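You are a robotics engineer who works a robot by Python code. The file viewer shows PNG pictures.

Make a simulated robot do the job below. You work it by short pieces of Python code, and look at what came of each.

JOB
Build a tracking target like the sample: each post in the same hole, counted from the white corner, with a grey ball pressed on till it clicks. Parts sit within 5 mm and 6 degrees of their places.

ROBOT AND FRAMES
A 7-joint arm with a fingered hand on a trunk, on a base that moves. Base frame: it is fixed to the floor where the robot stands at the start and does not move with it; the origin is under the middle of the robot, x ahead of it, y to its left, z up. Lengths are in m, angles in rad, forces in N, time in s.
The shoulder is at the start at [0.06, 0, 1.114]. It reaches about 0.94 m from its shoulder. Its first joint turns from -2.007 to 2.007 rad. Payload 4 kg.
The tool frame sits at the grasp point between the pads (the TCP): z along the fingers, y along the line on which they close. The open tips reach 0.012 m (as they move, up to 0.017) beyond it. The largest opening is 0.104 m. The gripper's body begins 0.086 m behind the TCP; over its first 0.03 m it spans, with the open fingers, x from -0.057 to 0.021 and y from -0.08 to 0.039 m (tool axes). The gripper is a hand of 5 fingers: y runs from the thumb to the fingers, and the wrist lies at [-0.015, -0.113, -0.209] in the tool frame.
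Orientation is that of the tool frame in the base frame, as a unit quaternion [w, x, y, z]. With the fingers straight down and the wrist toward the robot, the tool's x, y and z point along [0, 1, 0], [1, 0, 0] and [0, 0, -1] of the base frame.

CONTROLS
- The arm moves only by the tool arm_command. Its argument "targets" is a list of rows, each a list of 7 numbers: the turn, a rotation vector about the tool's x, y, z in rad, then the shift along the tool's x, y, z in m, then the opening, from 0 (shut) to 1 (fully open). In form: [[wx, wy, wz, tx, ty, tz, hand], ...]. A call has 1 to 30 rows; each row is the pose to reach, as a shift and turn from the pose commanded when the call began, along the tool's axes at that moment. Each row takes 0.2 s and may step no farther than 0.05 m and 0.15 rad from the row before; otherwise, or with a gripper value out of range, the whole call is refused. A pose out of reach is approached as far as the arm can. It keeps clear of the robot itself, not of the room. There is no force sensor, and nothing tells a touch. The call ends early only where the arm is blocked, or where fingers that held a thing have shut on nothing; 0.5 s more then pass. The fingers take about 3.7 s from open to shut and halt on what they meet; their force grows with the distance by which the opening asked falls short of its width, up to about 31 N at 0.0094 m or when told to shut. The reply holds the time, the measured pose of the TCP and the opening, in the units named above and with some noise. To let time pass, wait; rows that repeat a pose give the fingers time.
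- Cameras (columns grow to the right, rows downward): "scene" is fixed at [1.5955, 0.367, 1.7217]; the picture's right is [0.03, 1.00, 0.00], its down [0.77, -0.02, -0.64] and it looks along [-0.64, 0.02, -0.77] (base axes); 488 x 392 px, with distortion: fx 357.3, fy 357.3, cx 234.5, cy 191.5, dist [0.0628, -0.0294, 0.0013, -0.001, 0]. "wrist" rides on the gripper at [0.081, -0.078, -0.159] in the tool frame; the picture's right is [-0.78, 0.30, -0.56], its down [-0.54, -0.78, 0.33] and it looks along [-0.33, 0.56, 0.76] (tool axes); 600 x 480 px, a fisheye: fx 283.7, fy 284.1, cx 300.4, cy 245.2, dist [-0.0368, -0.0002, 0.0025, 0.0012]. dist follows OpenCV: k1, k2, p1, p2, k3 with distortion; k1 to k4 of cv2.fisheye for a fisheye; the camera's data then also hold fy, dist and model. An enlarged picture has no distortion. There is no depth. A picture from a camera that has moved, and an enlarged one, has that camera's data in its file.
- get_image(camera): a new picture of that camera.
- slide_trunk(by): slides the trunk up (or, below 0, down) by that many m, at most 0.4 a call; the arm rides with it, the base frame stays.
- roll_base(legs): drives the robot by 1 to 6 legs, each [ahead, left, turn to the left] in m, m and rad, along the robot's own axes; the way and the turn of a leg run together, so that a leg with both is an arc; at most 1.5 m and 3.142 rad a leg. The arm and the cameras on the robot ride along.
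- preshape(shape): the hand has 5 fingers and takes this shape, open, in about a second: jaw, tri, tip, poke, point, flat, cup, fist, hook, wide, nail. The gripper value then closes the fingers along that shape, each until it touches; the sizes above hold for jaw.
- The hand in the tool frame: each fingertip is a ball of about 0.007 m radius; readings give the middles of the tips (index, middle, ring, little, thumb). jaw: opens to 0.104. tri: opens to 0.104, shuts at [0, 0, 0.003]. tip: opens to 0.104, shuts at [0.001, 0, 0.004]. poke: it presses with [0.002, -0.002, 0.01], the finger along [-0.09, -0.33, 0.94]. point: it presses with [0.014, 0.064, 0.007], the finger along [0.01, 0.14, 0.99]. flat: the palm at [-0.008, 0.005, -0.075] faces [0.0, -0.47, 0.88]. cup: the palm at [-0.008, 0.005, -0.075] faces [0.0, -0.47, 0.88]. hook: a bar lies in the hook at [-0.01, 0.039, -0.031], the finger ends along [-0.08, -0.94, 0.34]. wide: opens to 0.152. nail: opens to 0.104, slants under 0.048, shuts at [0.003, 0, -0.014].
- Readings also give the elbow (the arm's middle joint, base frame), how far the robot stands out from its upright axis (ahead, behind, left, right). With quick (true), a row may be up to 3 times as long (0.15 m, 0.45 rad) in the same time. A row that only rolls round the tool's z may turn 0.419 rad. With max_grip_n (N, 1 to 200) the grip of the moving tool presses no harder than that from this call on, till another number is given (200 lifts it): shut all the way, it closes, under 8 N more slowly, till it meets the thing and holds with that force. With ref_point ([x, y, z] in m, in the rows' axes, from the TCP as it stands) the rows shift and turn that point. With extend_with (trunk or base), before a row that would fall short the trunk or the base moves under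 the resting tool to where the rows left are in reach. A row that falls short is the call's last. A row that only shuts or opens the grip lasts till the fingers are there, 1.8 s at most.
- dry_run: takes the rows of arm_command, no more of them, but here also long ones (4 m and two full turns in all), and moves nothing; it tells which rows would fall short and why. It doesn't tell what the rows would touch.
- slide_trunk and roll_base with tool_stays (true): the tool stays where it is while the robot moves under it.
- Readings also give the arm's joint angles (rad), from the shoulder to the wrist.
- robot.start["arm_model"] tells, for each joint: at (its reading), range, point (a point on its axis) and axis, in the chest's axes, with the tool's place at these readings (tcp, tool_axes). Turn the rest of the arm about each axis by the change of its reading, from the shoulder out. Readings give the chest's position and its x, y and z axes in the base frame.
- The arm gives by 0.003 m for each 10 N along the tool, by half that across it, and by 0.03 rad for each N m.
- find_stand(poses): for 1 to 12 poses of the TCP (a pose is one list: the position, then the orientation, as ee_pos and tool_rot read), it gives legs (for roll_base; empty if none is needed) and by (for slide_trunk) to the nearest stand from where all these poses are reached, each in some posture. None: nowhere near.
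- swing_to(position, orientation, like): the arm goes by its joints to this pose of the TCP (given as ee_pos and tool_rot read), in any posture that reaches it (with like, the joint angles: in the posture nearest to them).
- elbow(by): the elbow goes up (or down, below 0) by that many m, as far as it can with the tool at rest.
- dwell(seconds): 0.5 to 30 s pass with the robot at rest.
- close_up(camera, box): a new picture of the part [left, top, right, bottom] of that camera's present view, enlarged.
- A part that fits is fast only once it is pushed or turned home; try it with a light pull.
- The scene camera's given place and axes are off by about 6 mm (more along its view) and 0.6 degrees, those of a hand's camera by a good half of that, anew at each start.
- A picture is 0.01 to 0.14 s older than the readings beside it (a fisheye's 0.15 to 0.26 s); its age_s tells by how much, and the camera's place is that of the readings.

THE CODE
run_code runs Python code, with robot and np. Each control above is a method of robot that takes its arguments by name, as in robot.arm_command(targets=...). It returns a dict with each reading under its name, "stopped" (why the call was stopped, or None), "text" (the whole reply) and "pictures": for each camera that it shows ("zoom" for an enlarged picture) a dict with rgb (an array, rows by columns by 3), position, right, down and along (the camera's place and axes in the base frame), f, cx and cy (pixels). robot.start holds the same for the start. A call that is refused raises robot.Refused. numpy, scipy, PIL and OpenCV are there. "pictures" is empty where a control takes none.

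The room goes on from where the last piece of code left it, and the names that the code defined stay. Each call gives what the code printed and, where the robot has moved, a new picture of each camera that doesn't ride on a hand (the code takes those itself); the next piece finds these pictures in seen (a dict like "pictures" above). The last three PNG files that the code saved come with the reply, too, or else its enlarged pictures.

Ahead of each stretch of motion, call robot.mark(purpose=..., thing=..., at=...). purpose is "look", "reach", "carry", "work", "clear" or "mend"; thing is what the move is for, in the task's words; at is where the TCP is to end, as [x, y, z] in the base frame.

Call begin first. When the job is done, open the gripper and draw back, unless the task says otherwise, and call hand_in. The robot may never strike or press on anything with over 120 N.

Request:
begin()

```text
The code runs in /workdir/runs/start0.
time_s: 0.0
ee_pos: [0.5179, 0.4188, 1.0874]
tool_rot: [0.0, 0.707, 0.708, 0.0]
width: 0.1035
shape: jaw
fingertips: [[0.0057, 0.0579, 0.0028], [-0.0112, 0.0591, 0.0034], [-0.0277, 0.059, -0.0002], [-0.0437, 0.0573, -0.0185], [0.0, -0.0585, 0.0017]]
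joint angles: [-1.306, 0.691, -0.733, 1.293, -0.012, 0.815, 0.815]
elbow: [0.1189, 0.2143, 1.3832]
trunk travel left (down, up): [-0.694, 0.296]
robot x, y, heading: [-0.0003, -0.0025, -0.001]
stands out: [0.593, 0.276, 0.463, 0.276]
chest position: [0.001, 0.0027, 1.1147]
chest axes: [[1.0, 0.0, -0.001], [0.0, 1.0, -0.0022], [0.001, 0.0022, 1.0]]
at 0 s; pictures: scene
```

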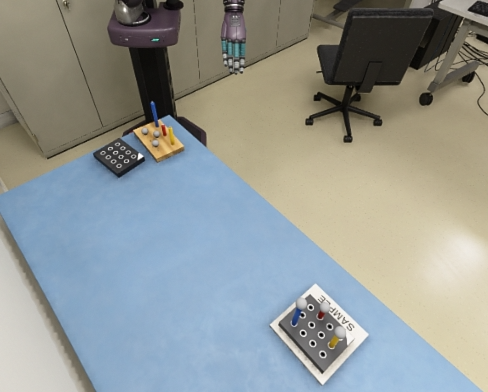

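```python
print(robot.start.keys())
for k,v in robot.start.items():
    if k not in('pictures','text'): print(k,v)
print({k:(v if k!='rgb' else v.shape) for k,v in robot.start['pictures']['scene'].items()})
from PIL import Image
z1=robot.close_up(camera='scene',box=[85,90,195,180])
z2=robot.close_up(camera='scene',box=[260,275,380,390])
w=robot.get_image(camera='wrist')
for n,z in(('z1',z1),('z2',z2),('w',w)):
    for c,p in z['pictures'].items():
        print(n,c,{k:(v if k!='rgb' else v.shape) for k,v in p.items()})
        Image.fromarray(p['rgb']).save(n+'.png')
```

```text
dict_keys(['stopped', 'text', 'time_s', 'ee_pos', 'tool_rot', 'width', 'shape', 'fingertips', 'joint angles', 'elbow', 'trunk travel left (down, up)', 'robot x, y, heading', 'stands out', 'chest position', 'chest axes', 'pictures', 'arm_model'])
stopped None
time_s 0.0
ee_pos [0.5179, 0.4188, 1.0874]
tool_rot [0.0, 0.707, 0.708, 0.0]
width 0.1035
shape jaw
fingertips [[0.0057, 0.0579, 0.0028], [-0.0112, 0.0591, 0.0034], [-0.0277, 0.059, -0.0002], [-0.0437, 0.0573, -0.0185], [0.0, -0.0585, 0.0017]]
joint angles [-1.306, 0.691, -0.733, 1.293, -0.012, 0.815, 0.815]
elbow [0.1189, 0.2143, 1.3832]
trunk travel left (down, up) [-0.694, 0.296]
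robot x, y, heading [-0.0003, -0.0025, -0.001]
stands out [0.593, 0.276, 0.463, 0.276]
chest position [0.001, 0.0027, 1.1147]
chest axes [[1.0, 0.0, -0.001], [0.0, 1.0, -0.0022], [0.001, 0.0022, 1.0]]
arm_model {'at': [-1.30603, 0.69185, -0.73391, 1.29381, -0.01239, 0.81559, 0.81542], 'range': [[-1.95477, 1.95477], [-0.31416, 2.70526], [-2.56563, 2.56563], [0.03491, 2.6529], [-2.86234, 2.86234], [-2.00713, 2.00713], [-3.00197, 3.00197]], 'point': [[0.059, -0.0022, -0.0998], [0.0589, -0.0024, 0.0002], [0.0763, 0.0621, 0.0812], [0.117, 0.2125, 0.2702], [0.2079, 0.272, 0.243], [0.4011, 0.3984, 0.1851], [0.4434, 0.3987, 0.1293]], 'axis': [[0.001, 0.0022, -1.0], [-0.9652, 0.2617, -0.0004], [0.1662, 0.6141, 0.7716], [-0.5813, 0.693, -0.4264], [0.8116, 0.5312, -0.2432], [-0.5806, 0.687, -0.4371], [0.6037, 0.0031, -0.7972]], 'slides': [False, False, False, False, False, False, False], 'tcp': [0.5151, 0.4142, -0.0238], 'tool_axes': [[-0.0003, 1.0, 0.0036], [1.0, 0.0003, 0.0024], [0.0024, 0.0036, -1.0]]}
{'position': array([1.5955, 0.367 , 1.7217]), 'right': array([0.0283, 0.9996, 0.    ]), 'down': array([ 0.7718, -0.0218, -0.6355]), 'along': array([-0.6352,  0.018 , -0.7721]), 'f': 357.3, 'cx': 234.5, 'cy': 191.5, 'fy': 357.3, 'dist': array([ 0.0628, -0.0294,  0.0013, -0.001 ,  0.    ]), 'model': 'radial', 'age_s': 0.036, 'rgb': (392, 488, 3)}
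z1 zoom {'position': array([1.5955, 0.367 , 1.7217]), 'right': array([0.0283, 0.9996, 0.    ]), 'down': array([ 0.7718, -0.0218, -0.6355]), 'along': array([-0.6352,  0.018 , -0.7721]), 'f': 1562.8, 'cx': 653.2, 'cy': 441.8, 'age_s': 0.036, 'rgb': (392, 488, 3)}
z2 zoom {'position': array([1.5955, 0.367 , 1.7217]), 'right': array([0.0283, 0.9996, 0.    ]), 'down': array([ 0.7718, -0.0218, -0.6355]), 'along': array([-0.6352,  0.018 , -0.7721]), 'f': 1243.9, 'cx': -50.3, 'cy': -287.0, 'age_s': 0.036, 'rgb': (392, 488, 3)}
w wrist {'position': array([0.4382, 0.5001, 1.2444]), 'right': array([ 0.2956, -0.7758,  0.5575]), 'down': array([-0.7766, -0.535 , -0.3326]), 'along': array([ 0.5563, -0.3346, -0.7607]), 'f': 283.7, 'cx': 300.4, 'cy': 245.2, 'fy': 284.1, 'dist': array([-0.0368, -0.0002,  0.0025,  0.0012]), 'model': 'fisheye', 'age_s': 0.178, 'rgb': (480, 600, 3)}
at 0 s; pictures: z1.png, z2.png, w.png
```

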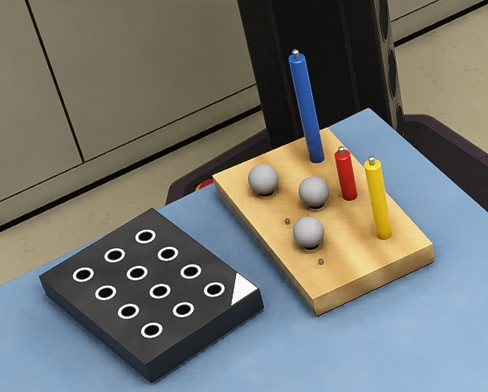

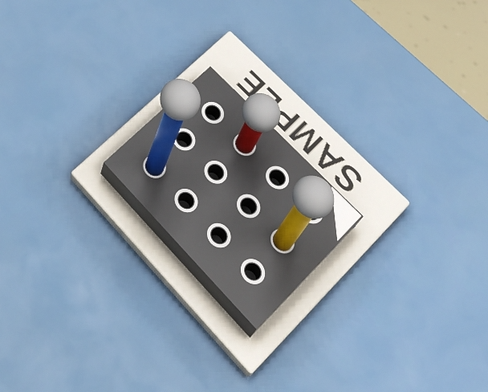

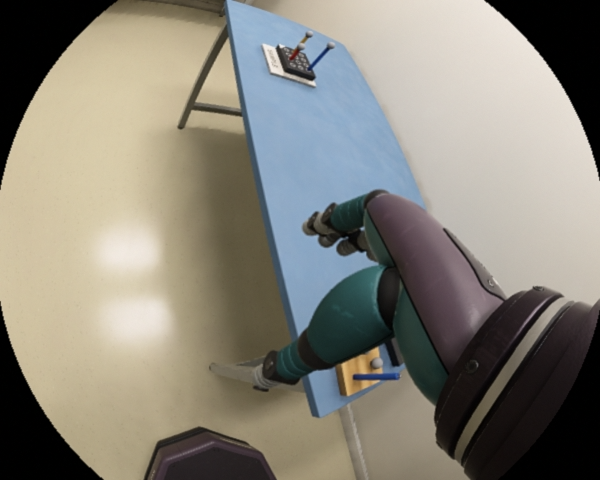

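```python
import cv2
def Z(cam,box,name,scale=2):
    z=robot.close_up(camera=cam,box=box)['pictures']['zoom']
    im=Image.fromarray(z['rgb']); im=im.resize((im.width*scale,im.height*scale),Image.LANCZOS); im.save(name+'.png')
    print(name,z['f'],z['cx'],z['cy'],z['rgb'].shape)
    return z
zA=Z('scene',[120,98,201,163],'zA')
zB=Z('scene',[80,125,161,190],'zB')
zC=Z('scene',[272,290,366,378],'zC')
```

```text
zA 2160.3 688.2 563.1 (392, 488, 3)
zB 2160.3 926.6 400.5 (392, 488, 3)
zC 1623.8 -135.7 -442.1 (392, 488, 3)
at 0 s; pictures: zA.png, zB.png, zC.png
```

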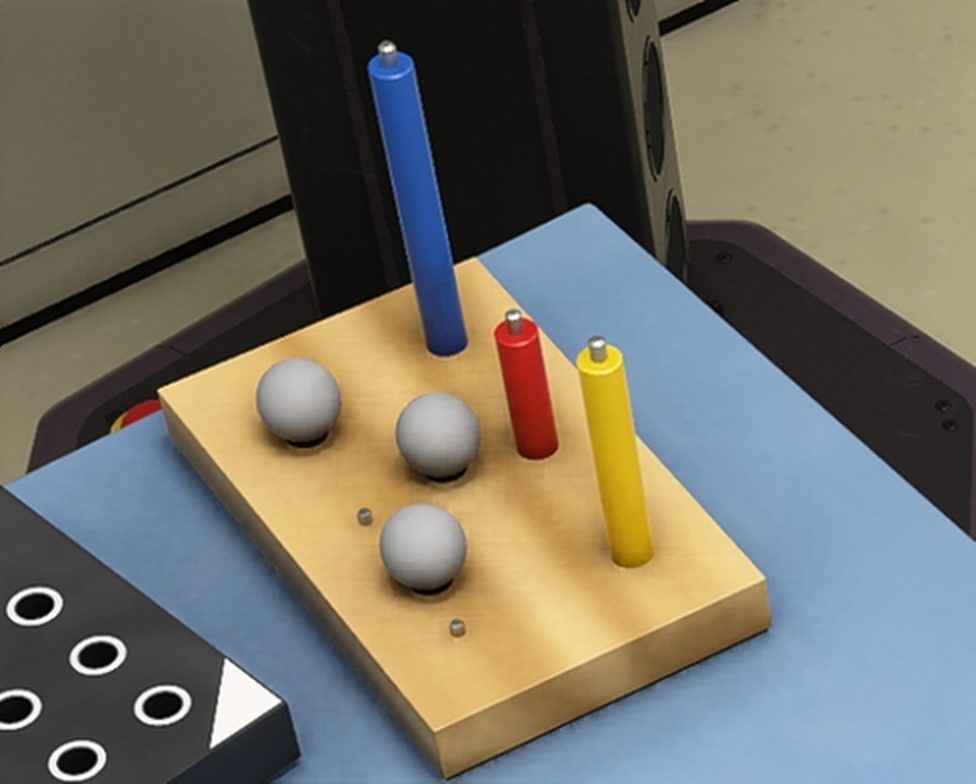

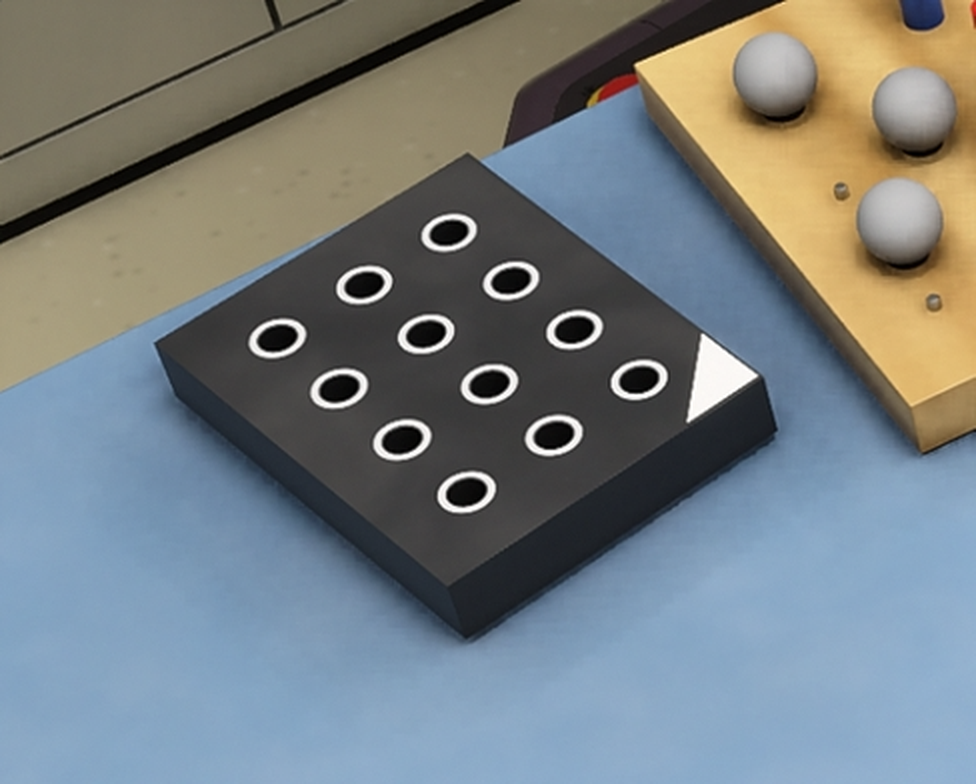

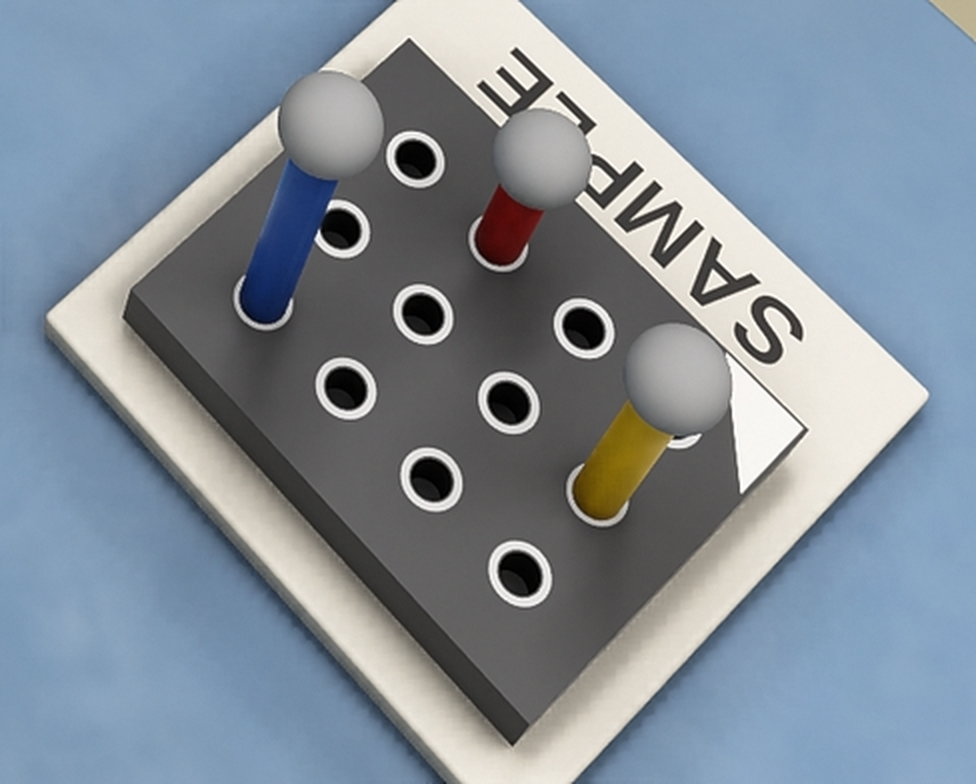

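```python
wA=Z('wrist',[250,15,350,95],'wA')
wB=Z('wrist',[305,335,415,423],'wB')
for p in (wA,wB): print({k:v for k,v in p.items() if k!='rgb'})
```

```text
wA 1146.5 302.0 1278.2 (600, 600, 3)
wB 1202.1 -20.7 -378.3 (600, 600, 3)
{'position': array([0.4382, 0.5001, 1.2444]), 'right': array([ 0.2956, -0.7758,  0.5575]), 'down': array([-0.7766, -0.535 , -0.3326]), 'along': array([ 0.5563, -0.3346, -0.7607]), 'f': 1146.5, 'cx': 302.0, 'cy': 1278.2, 'age_s': 0.178}
{'position': array([0.4382, 0.5001, 1.2444]), 'right': array([ 0.2956, -0.7758,  0.5575]), 'down': array([-0.7766, -0.535 , -0.3326]), 'along': array([ 0.5563, -0.3346, -0.7607]), 'f': 1202.1, 'cx': -20.7, 'cy': -378.3, 'age_s': 0.178}
at 0 s; pictures: wA.png, wB.png
```

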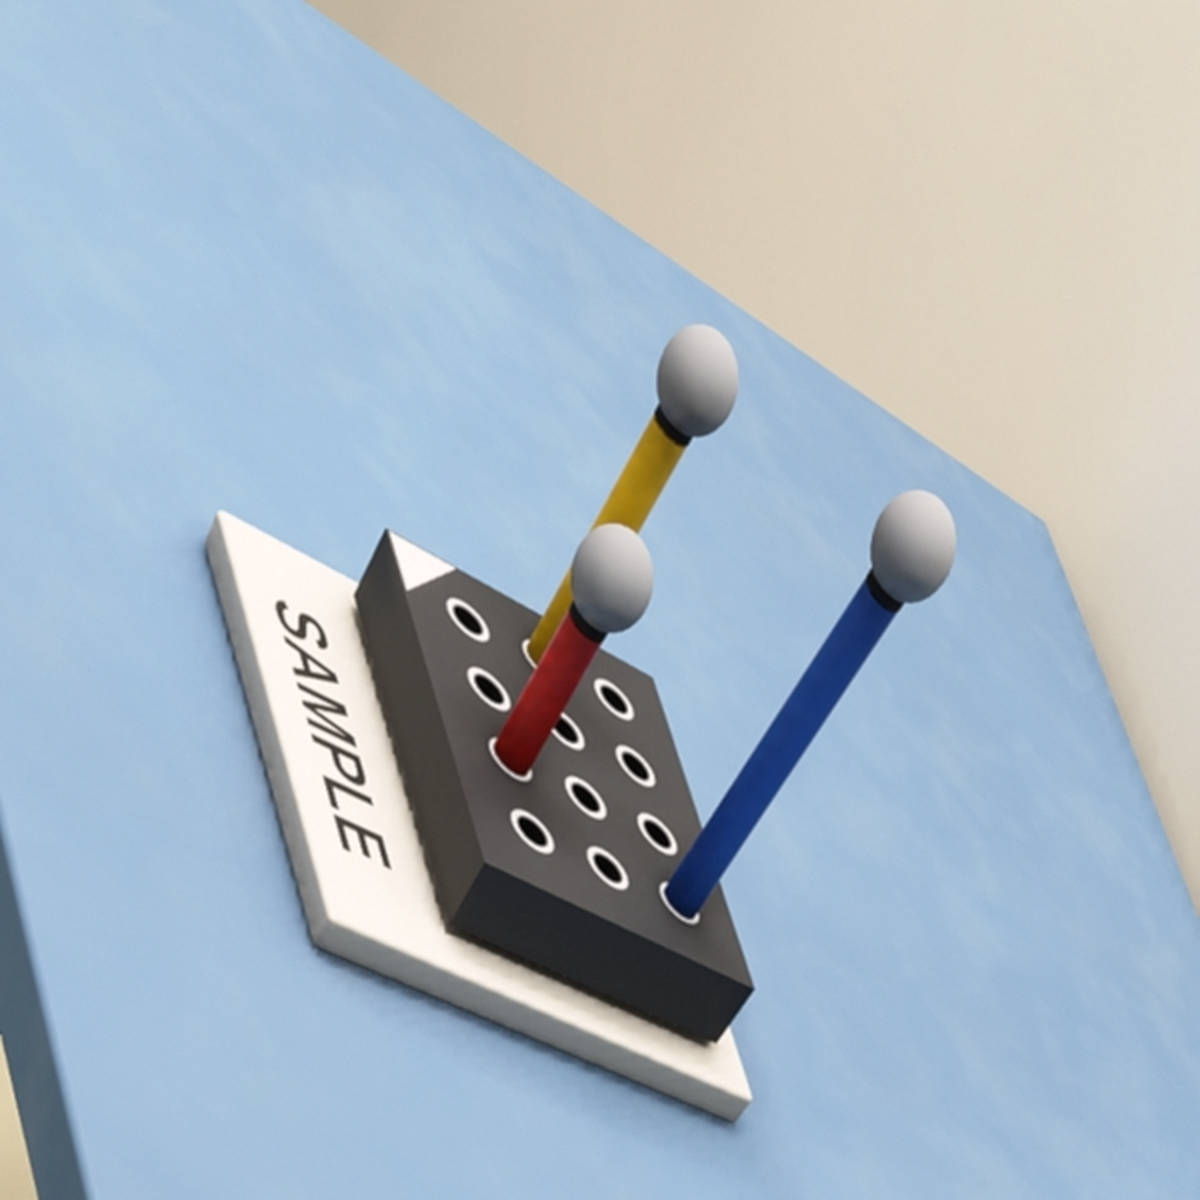

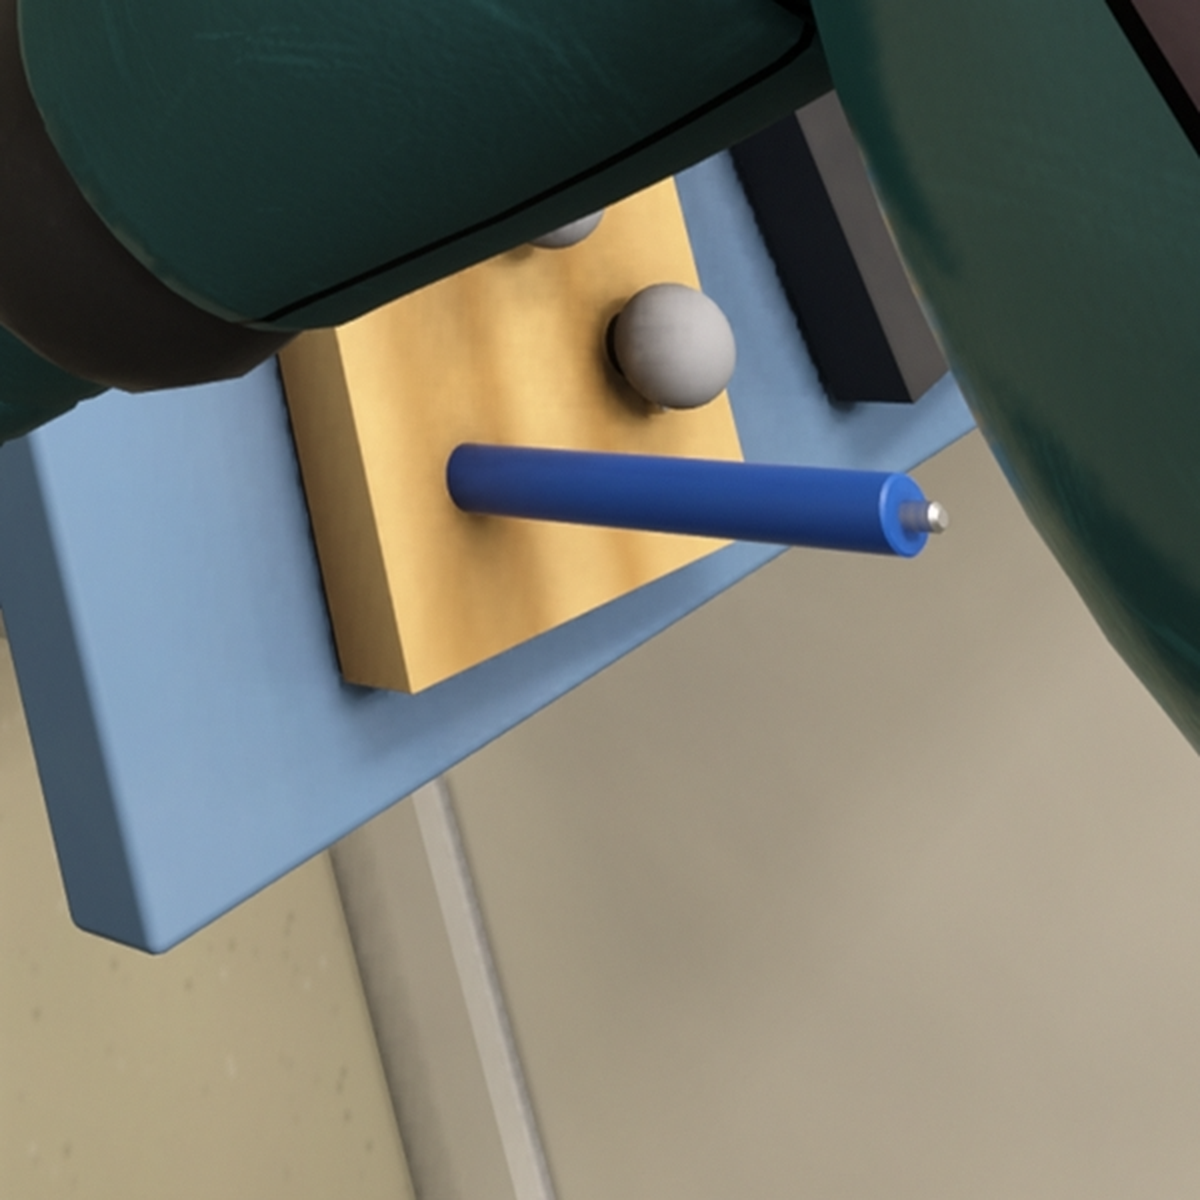

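```python
np.set_printoptions(precision=4,suppress=True,linewidth=150)
def ray(p,u,v,s=2):
    u=(u+.5)/s-.5; v=(v+.5)/s-.5
    if 'model' in p:
        K=np.array([[p['f'],0,p['cx']],[0,p['fy'],p['cy']],[0,0,1.]])
        pt=np.array([[[u,v]]],float)
        if p['model']=='fisheye': x,y=cv2.fisheye.undistortPoints(pt,K,np.array(p['dist'],float)).ravel()
        else: x,y=cv2.undistortPoints(pt,K,np.array(p['dist'],float)).ravel()
    else: x=(u-p['cx'])/p['f']; y=(v-p['cy'])/p['f']
    d=x*p['right']+y*p['down']+p['along']
    return np.array(p['position']),d/np.linalg.norm(d)
def tri(*rs):
    A=np.zeros((3,3));b=np.zeros(3)
    for o,d in rs:
        M=np.eye(3)-np.outer(d,d);A+=M;b+=M@o
    X=np.linalg.solve(A,b)
    return X,[round(float(np.linalg.norm(np.cross(X-o,d)))*1000,2) for o,d in rs]
def onz(r,z):
    o,d=r; return o+d*(z-o[2])/d[2]
pairs={'bluetip':((zA,386,45),(wB,938,516)),'bluetop':((zA,391,66),(wB,904,514)),'ball1':((zA,299,400),(wB,675,346)),
'traycorner':((zA,476,257),(wB,412,692)),'tablecorner':((zA,590,203),(wB,160,951)),'platecorner':((zB,468,153),(wB,913,402)),
's_white':((zC,808,430),(wA,388,529)),'s_c2':((zC,409,39),(wA,487,862)),'s_c3':((zC,132,290),(wA,754,988)),'s_c4':((zC,529,724),(wA,653,678)),
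's_ballB':((zC,331,124),(wA,913,546)),'s_ballR':((zC,542,158),(wA,612,577)),'s_ballY':((zC,677,379),(wA,698,380)),
's_h30':((zC,415,159),(wA,532,831)),'s_h02':((zC,520,574),(wA,614,699)),'s_h10':((zC,583,328),(wA,489,688)),'s_h22':((zC,346,388),(wA,657,833))}
P={}
for k,(a,b) in pairs.items():
    P[k],e=tri(ray(*a),ray(*b)); print(k,P[k],e)
```

```text
bluetip [0.548  0.11   0.9505] [2.25, 2.25]
bluetop [0.548  0.1101 0.9434] [2.0, 2.0]
ball1 [0.5892 0.0716 0.8525] [2.33, 2.33]
traycorner [0.506  0.1145 0.8377] [3.16, 3.16]
tablecorner [0.4505 0.1428 0.8141] [3.6, 3.6]
platecorner [ 0.6101 -0.02    0.8425] [2.0, 2.0]
s_white [1.3331 0.6543 0.8614] [1.91, 1.91]
s_c2 [1.2248 0.569  0.8606] [2.12, 2.12]
s_c3 [1.2924 0.4838 0.8608] [1.54, 1.54]
s_c4 [1.4006 0.5689 0.8617] [1.34, 1.34]
s_ballB [1.2964 0.519  0.9794] [1.45, 1.45]
s_ballR [1.2825 0.5839 0.9195] [2.11, 2.11]
s_ballY [1.3478 0.5971 0.9498] [1.8, 1.8]
s_h30 [1.259  0.5651 0.8609] [2.2, 2.2]
s_h02 [1.3662 0.5733 0.8617] [1.62, 1.62]
s_h10 [1.3057 0.6018 0.8614] [2.22, 2.22]
s_h22 [1.3194 0.5367 0.8615] [1.73, 1.73]
at 0 s; pictures: none, as the robot has not moved
```

```python
for i in range(4):
    r=robot.get_image(camera='wrist'); print({k:v for k,v in r.items() if k not in('pictures',)}); p=r['pictures']['wrist']; print(p['position'],p['along'])
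zt=0.84
for k,(p,u,v,z) in {'blue':(zA,447,343,zt),'red':(zA,537,447,zt),'yel':(zA,632,555,zt),'b1':(zA,299,400,zt+.015),'b2':(zA,438,434,zt+.015),'b3':(zA,423,547,zt+.015),
 'peg1':(zA,365,520,zt),'peg2':(zA,458,631,zt),'t1':(zA,476,257,zt),'t2':(zA,765,577,zt),'t3':(zA,437,730,zt),'t4':(zA,158,390,zt),
 'hR':(zB,511,280,.846),'hY':(zB,553,435,.846),'hB':(zB,277,338,.846),'h00':(zB,639,380,.846),'h30':(zB,449,232,.846),'h02':(zB,466,492,.846)}.items():
    P[k]=onz(ray(p,u,v),z); print(k,P[k])
```

```text
{'stopped': None, 'text': 'taken', 'taken': ''}
[0.4382 0.5001 1.2444] [ 0.5563 -0.3346 -0.7607]
{'stopped': None, 'text': 'taken', 'taken': ''}
[0.4382 0.5001 1.2444] [ 0.5563 -0.3346 -0.7607]
{'stopped': None, 'text': 'taken', 'taken': ''}
[0.4382 0.5001 1.2444] [ 0.5563 -0.3346 -0.7607]
{'stopped': None, 'text': 'taken', 'taken': ''}
[0.4382 0.5001 1.2444] [ 0.5563 -0.3346 -0.7607]
blue [0.5467 0.1077 0.84  ]
red [0.5957 0.1402 0.84  ]
yel [0.6444 0.1729 0.84  ]
b1 [0.5896 0.0703 0.855 ]
b2 [0.6061 0.1139 0.855 ]
b3 [0.6554 0.1149 0.855 ]
peg1 [0.6268 0.0919 0.84  ]
peg2 [0.6752 0.1248 0.84  ]
t1 [0.5054 0.1124 0.84  ]
t2 [0.6549 0.2129 0.84  ]
t3 [0.7157 0.1231 0.84  ]
t4 [0.5663 0.0212 0.84  ]
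hR [0.6672 0.0018 0.846 ]
hY [0.7308 0.0243 0.846 ]
hB [ 0.6894 -0.0615  0.846 ]
h00 [0.7095 0.0453 0.846 ]
h30 [ 0.6463 -0.0199  0.846 ]
h02 [0.7523 0.0036 0.846 ]
at 0 s; pictures: none, as the robot has not moved
```

```python
zH0=Z('scene',[193,15,274,80],'zH0')
w0=robot.get_image(camera='wrist')['pictures']['wrist']
robot.mark(purpose='reach',thing='post',at=[0.596,0.140,0.875])
r=robot.preshape(shape='tri')
def show(r):
    print({k:v for k,v in r.items() if k not in('pictures','text','chest axes','stands out')})
show(r)
w1=robot.get_image(camera='wrist')['pictures']['wrist']; Image.fromarray(w1['rgb']).save('w.png'); print(w1['position'],w1['along'])
zH=Z('scene',[193,15,274,80],'zH')
```

```text
zH0 2163.0 249.6 1059.5 (392, 488, 3)
{'stopped': None, 'time_s': 0.9, 'ee_pos': [0.5179, 0.419, 1.0874], 'tool_rot': [0.001, 0.707, 0.708, -0.001], 'width': 0.1023, 'shape': 'tri', 'fingertips': [[0.0089, 0.0579, 0.0029], [-0.009, 0.059, 0.004], [-0.0249, -0.0072, -0.0509], [-0.0371, -0.0094, -0.0559], [0.0, -0.0585, 0.0017]], 'joint angles': [-1.306, 0.693, -0.733, 1.292, -0.012, 0.819, 0.815], 'elbow': [0.1193, 0.2172, 1.384], 'trunk travel left (down, up)': [-0.694, 0.296], 'robot x, y, heading': [-0.0003, -0.0025, -0.001], 'chest position': [0.001, 0.0027, 1.1147]}
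[0.4384 0.5005 1.2443] [ 0.5555 -0.3356 -0.7608]
zH 2163.0 249.6 1059.5 (392, 488, 3)
at 1 s; pictures: scene, zH0.png, w.png, zH.png
```

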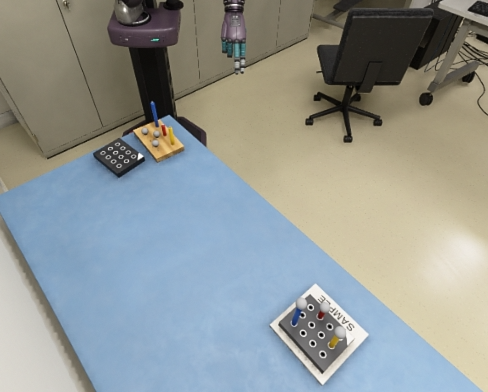

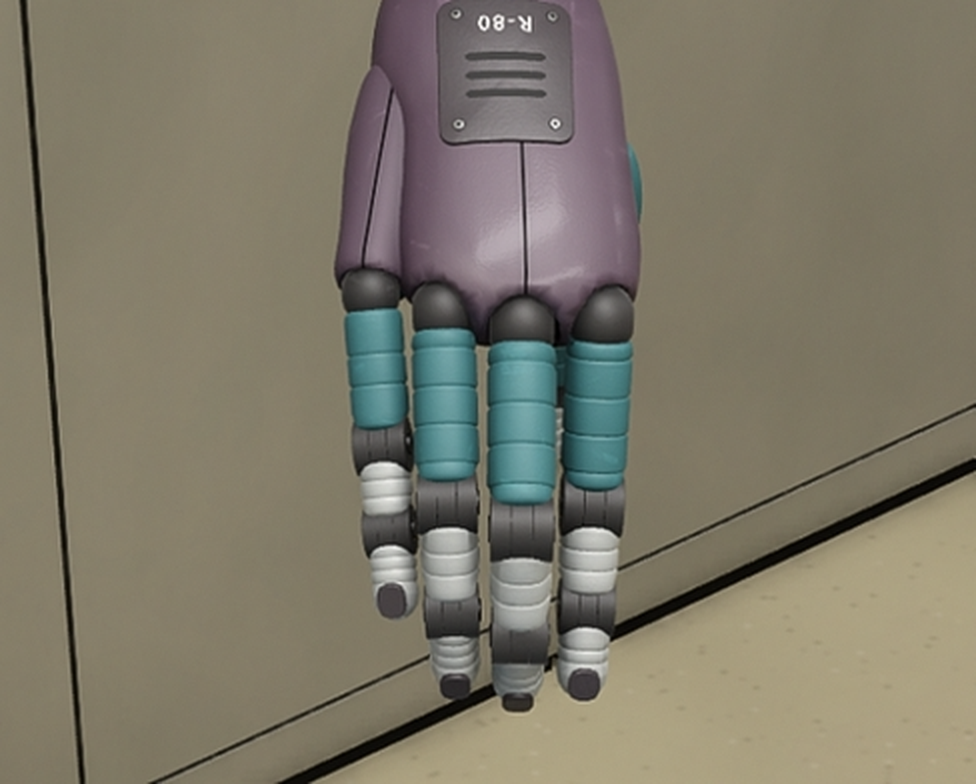

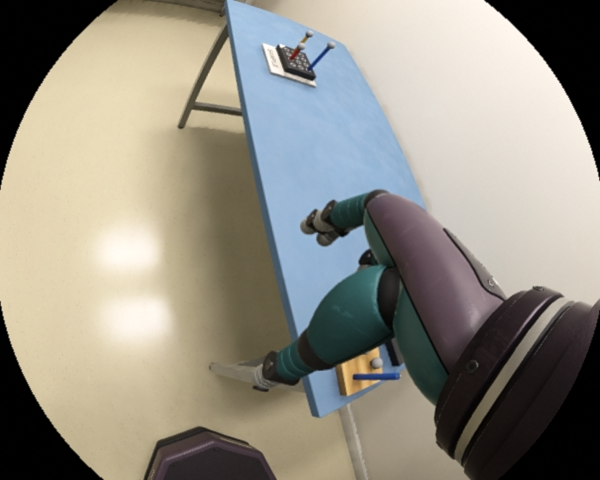

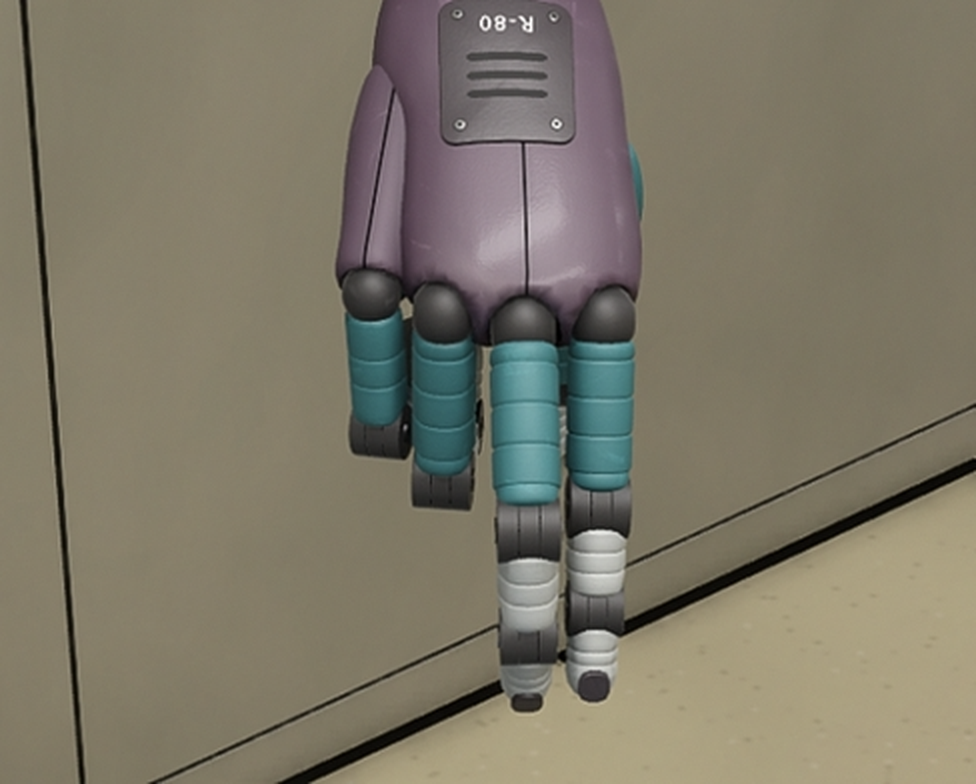

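```python
from scipy.spatial.transform import Rotation as Rot, Slerp
def q2R(q): return Rot.from_quat([q[1],q[2],q[3],q[0]]).as_matrix()
def Rpsi(deg):
    a=np.radians(deg); y=np.array([np.cos(a),np.sin(a),0]); z=np.array([0,0,-1.]); return np.c_[np.cross(y,z),y,z]
cmd={'p':np.array(r['ee_pos']),'R':Rpsi(0),'g':1.0}
last=r
def rel(p,R,g,c=None):
    c=c or cmd
    return [*Rot.from_matrix(c['R'].T@R).as_rotvec(),*(c['R'].T@(np.array(p)-c['p'])),float(g)]
for psi in (-60,-70):
    R=Rpsi(psi)
    pts=[[.547,.108,1.0],[.547,.108,.92],[.547,.108,1.0],[.689,-.0615,1.0],[.689,-.0615,.92],[.644,.173,.89],[.731,.024,.89],[.596,.14,.87],[.667,.002,.87],[.59,.07,.855]]
    d=robot.dry_run(targets=[rel(p,R,.4) for p in pts]); print(psi,d['text'])
```

```text
-60 every row is in reach
fingertips at the last pose, as now bent (base frame): [[0.625, 0.023, 0.853], [0.61, 0.013, 0.852], [0.563, 0.063, 0.906], [0.552, 0.058, 0.912], [0.559, 0.12, 0.854]]
-70 every row is in reach
fingertips at the last pose, as now bent (base frame): [[0.617, 0.017, 0.853], [0.6, 0.01, 0.852], [0.562, 0.068, 0.906], [0.551, 0.065, 0.912], [0.568, 0.124, 0.854]]
at 1 s; pictures: scene
```

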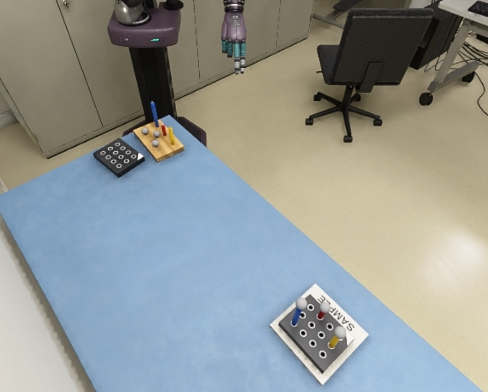

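```python
R0=Rpsi(-60)
LOG=[]
def send(poses,**kw):
    global last
    rows=[rel(*q) for q in poses]
    r=robot.arm_command(targets=rows,**kw); last=r
    cmd['p'],cmd['R'],cmd['g']=np.array(poses[-1][0],float),poses[-1][1],poses[-1][2]
    LOG.append((dict(cmd),{k:v for k,v in r.items() if k!='pictures'}))
    e=Rot.from_matrix(q2R(r['tool_rot'])@cmd['R'].T).as_rotvec()
    print('t',r['time_s'],'stopped',r['stopped'],'cmd',cmd['p'],'ee',r['ee_pos'],'d(mm)',(np.array(r['ee_pos'])-cmd['p'])*1000,'rot err',e,'w',r['width'])
    print('   tips',[r['fingertips'][i] for i in(0,1,4)],'q',r['joint angles'])
    if r['stopped']: print(r['text'])
    return r
def path(pts,R=None,g=None,step=0.035,rstep=0.11,rad=0.03,nmin=1,ease=True):
    R=cmd['R'] if R is None else R; g=cmd['g'] if g is None else g
    W=[cmd['p']]+[np.array(p,float) for p in pts]; D=[W[0]]
    for i in range(1,len(W)-1):
        a,b,c=W[i-1:i+2]; la,lc=np.linalg.norm(a-b),np.linalg.norm(c-b); k=min(rad,la/2,lc/2)
        A=b+(a-b)*k/la; C=b+(c-b)*k/lc
        D+=[(1-t)**2*A+2*t*(1-t)*b+t*t*C for t in np.linspace(0,1,12)]
    D.append(W[-1]); D=np.array(D); s=np.r_[0,np.cumsum(np.linalg.norm(np.diff(D,axis=0),axis=1)+1e-12)]
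    rv=Rot.from_matrix(cmd['R'].T@R).as_rotvec()
    n=max(nmin,int(np.ceil(max(s[-1]/step,np.linalg.norm(rv)/rstep))))
    out=[]
    for i in range(1,n+1):
        t=i/n
        if ease: t=0.45*t+0.55*(3*t*t-2*t**3)
        out.append((np.array([np.interp(t*s[-1],s,D[:,k]) for k in range(3)]),cmd['R']@Rot.from_rotvec(rv*t).as_matrix(),cmd['g']+(g-cmd['g'])*i/n))
    return out
def WV(name='w'):
    p=robot.get_image(camera='wrist')['pictures']['wrist']; Image.fromarray(p['rgb']).resize((1200,960),Image.LANCZOS).save(name+'.png')
    Rt=q2R(last['tool_rot']); print('cam in tool',Rt.T@(p['position']-np.array(last['ee_pos'])),Rt.T@p['along'],Rt.T@p['right'])
    return p
robot.mark(purpose='reach',thing='blue post',at=[0.547,0.109,0.905])
r=send(path([[.547,.109,1.03],[.547,.109,.985]],R=R0,g=0.42,step=0.028))
w2=WV()
```

```text
t 4.9 stopped None cmd [0.547 0.109 0.985] ee [0.5458, 0.108, 0.9878] d(mm) [-1.2 -1.   2.8] rot err [0.0039 0.001  0.0003] w 0.0421
   tips [[0.0086, 0.0291, 0.0045], [-0.0087, 0.0292, 0.0036], [-0.0002, -0.0304, 0.0035]] q [-1.145, 0.81, -1.021, 1.682, 0.049, 0.824, 1.363]
cam in tool [ 0.0809 -0.0786 -0.1568] [-0.335   0.556   0.7607] [-0.7757  0.2955 -0.5575]
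at 5 s; pictures: scene, w.png
```

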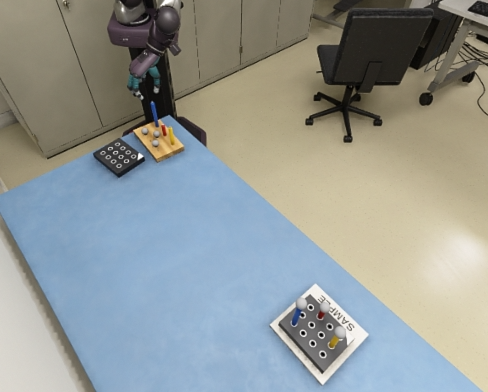

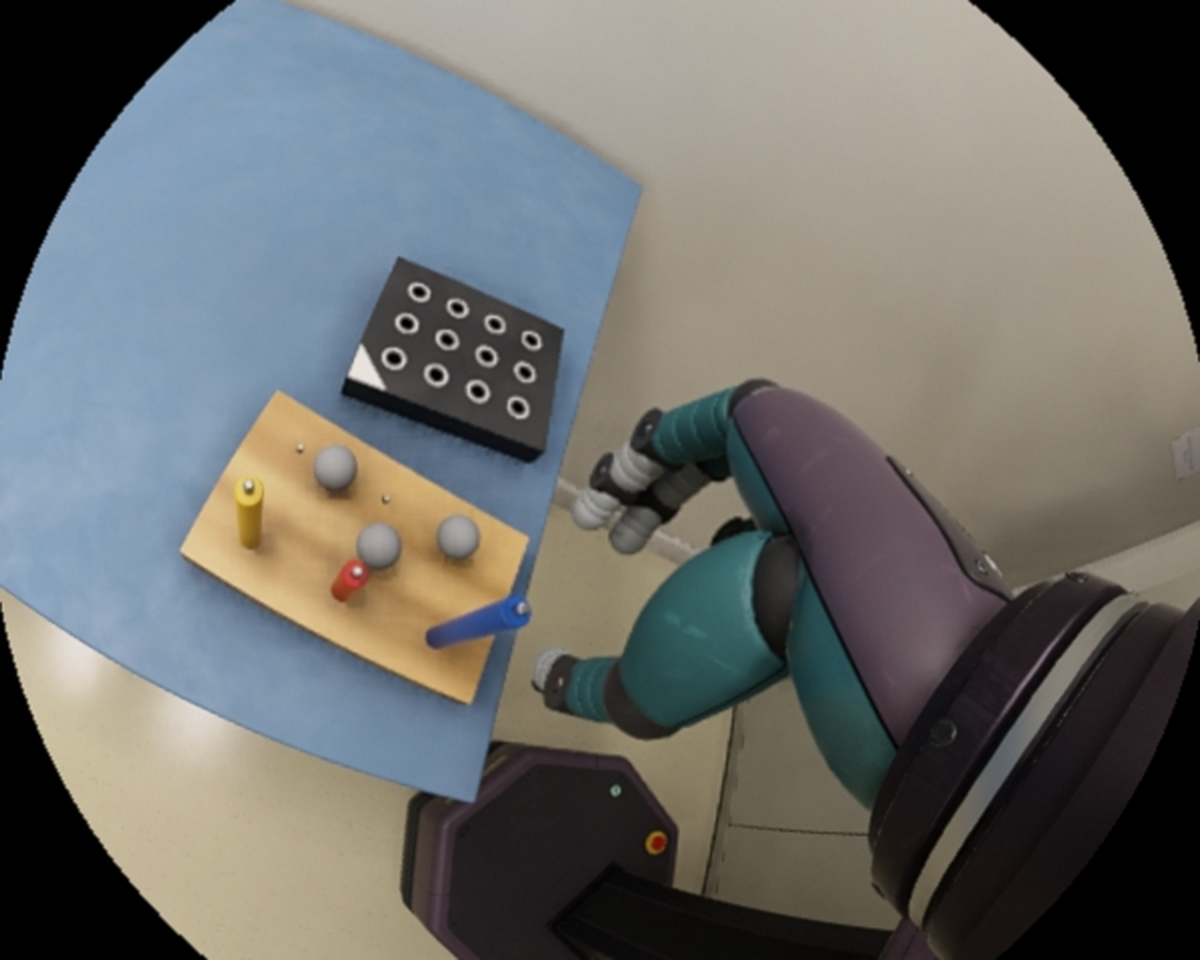

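```python
r2=last
w2P=Z('wrist',[165,120,290,235],'w2P')
w2T=Z('wrist',[85,190,215,315],'w2T')
w2B=Z('wrist',[200,240,330,365],'w2B')
```

```text
w2P 1124.1 640.9 616.1 (600, 600, 3)
w2T 853.9 866.0 269.0 (600, 600, 3)
w2B 1169.9 468.3 32.0 (600, 600, 3)
at 5 s; pictures: w2P.png, w2T.png, w2B.png
```

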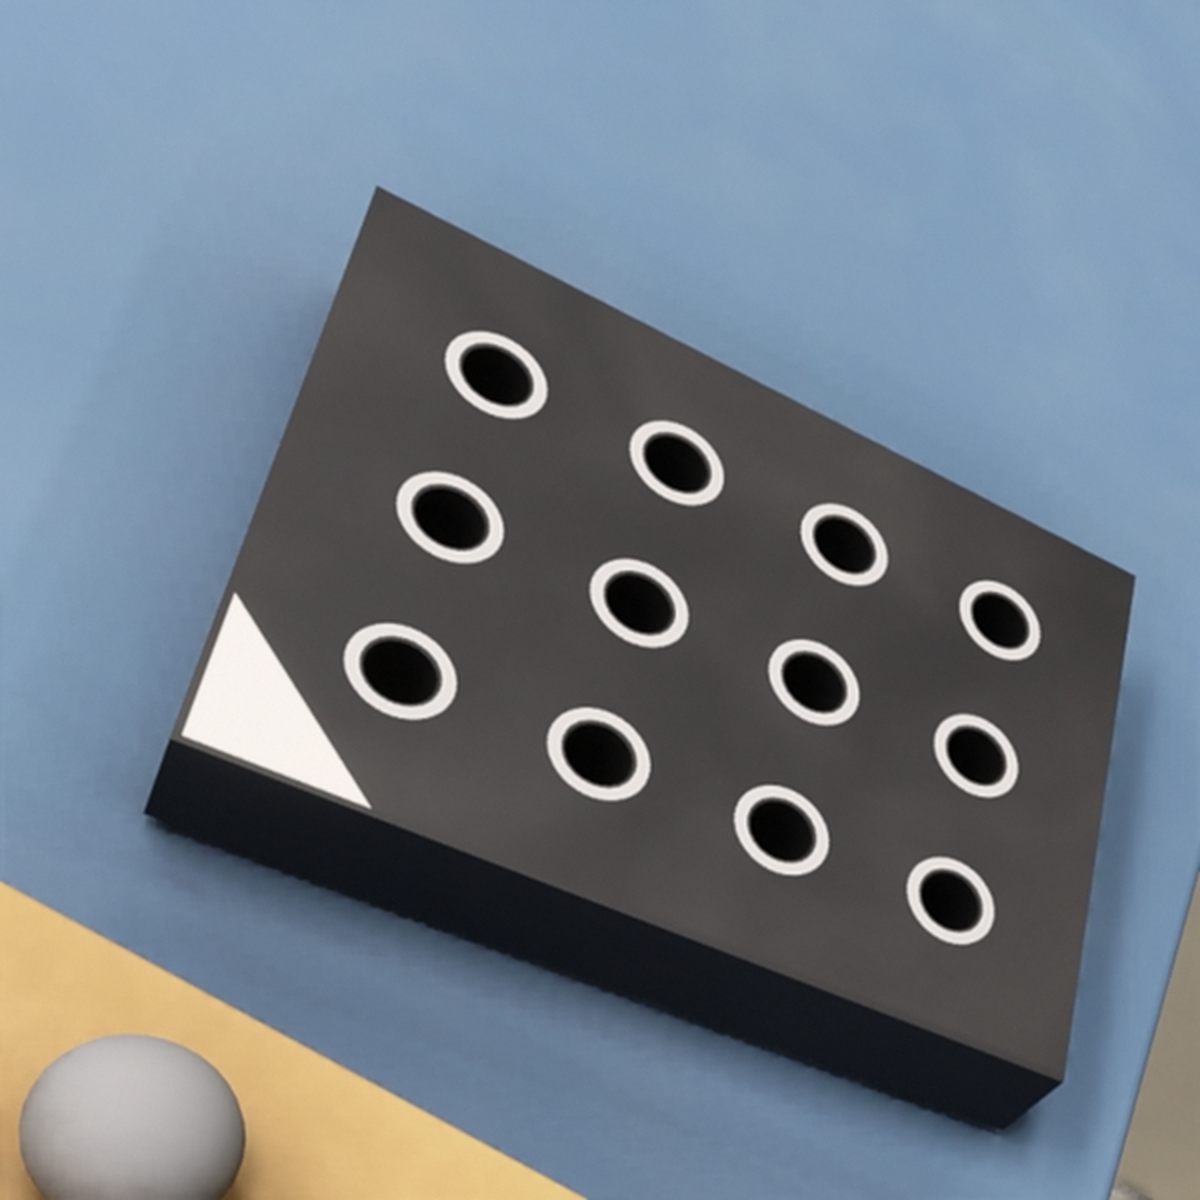

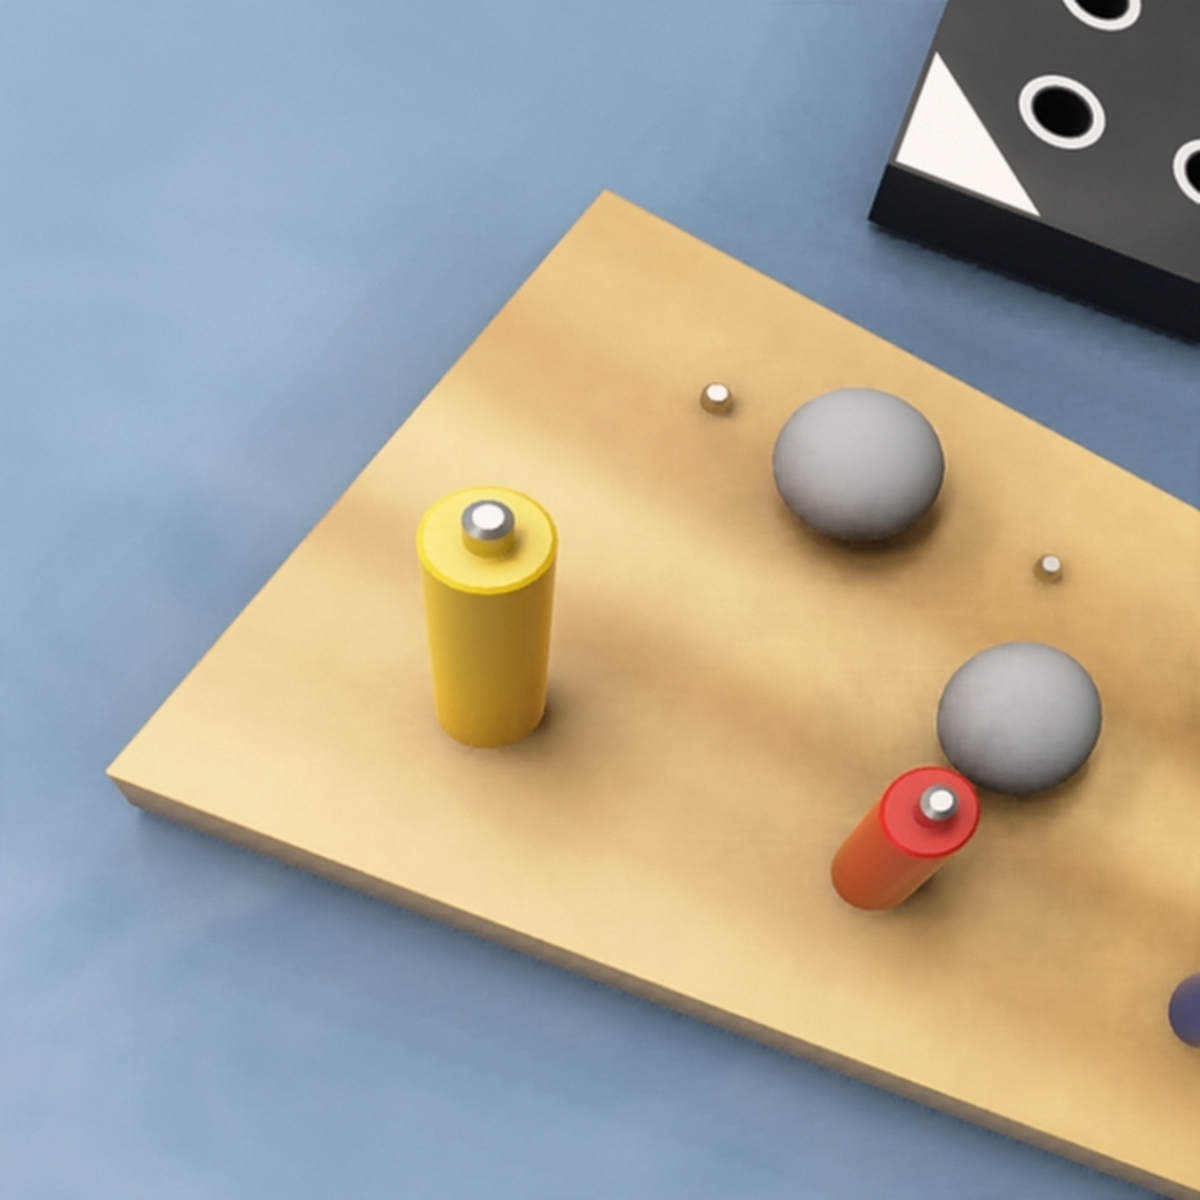

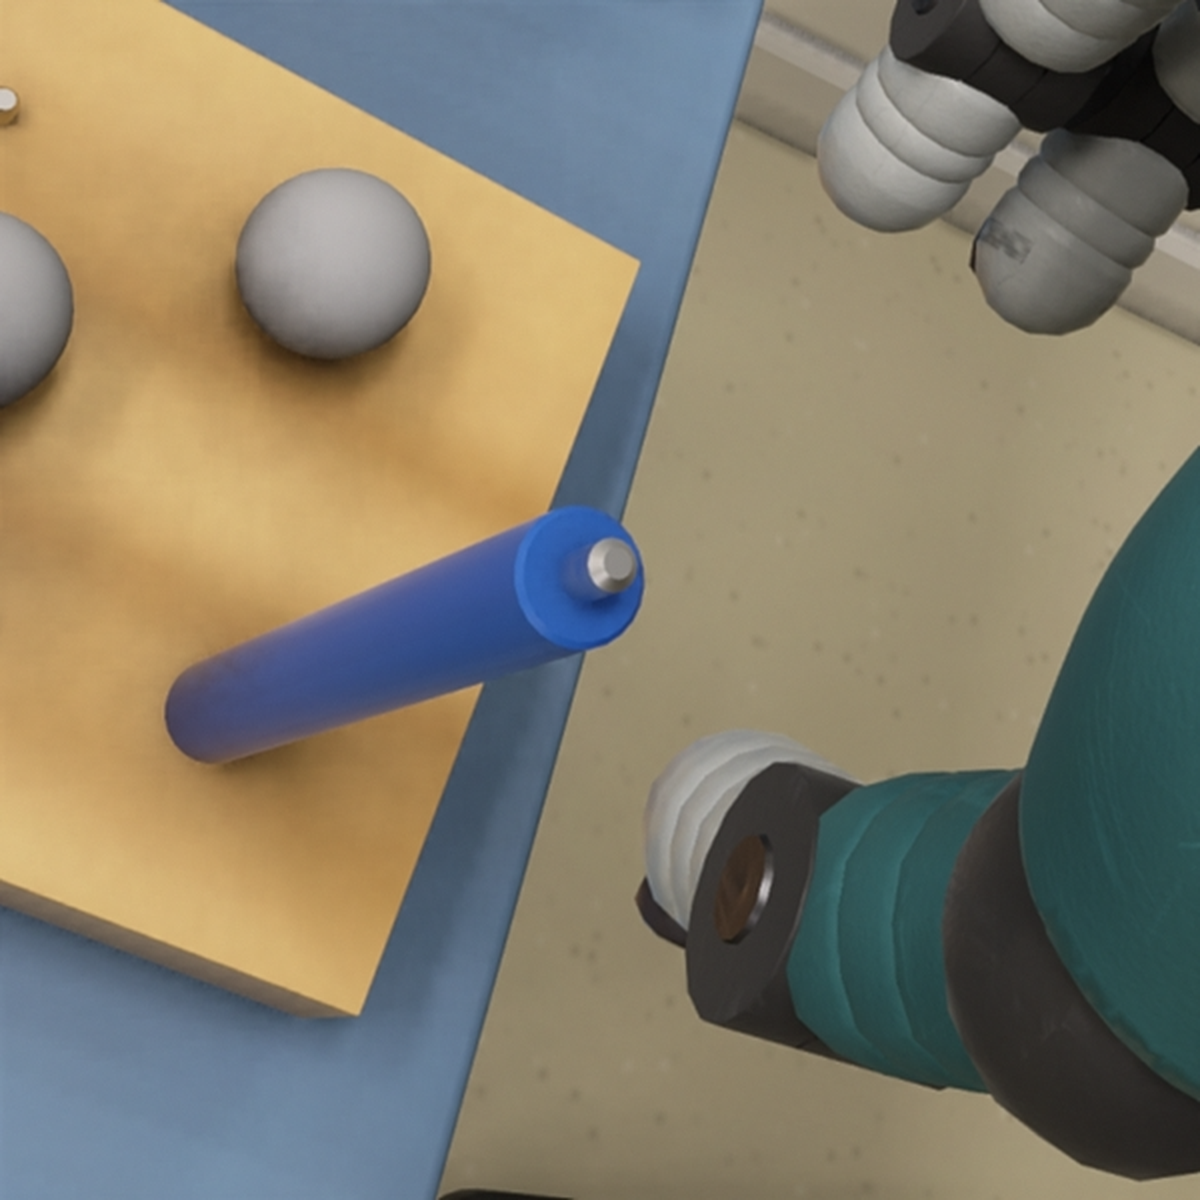

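```python
z2H=Z('scene',[105,55,186,120],'z2H')
```

```text
z2H 2168.5 778.7 821.6 (392, 488, 3)
at 5 s; pictures: z2H.png
```

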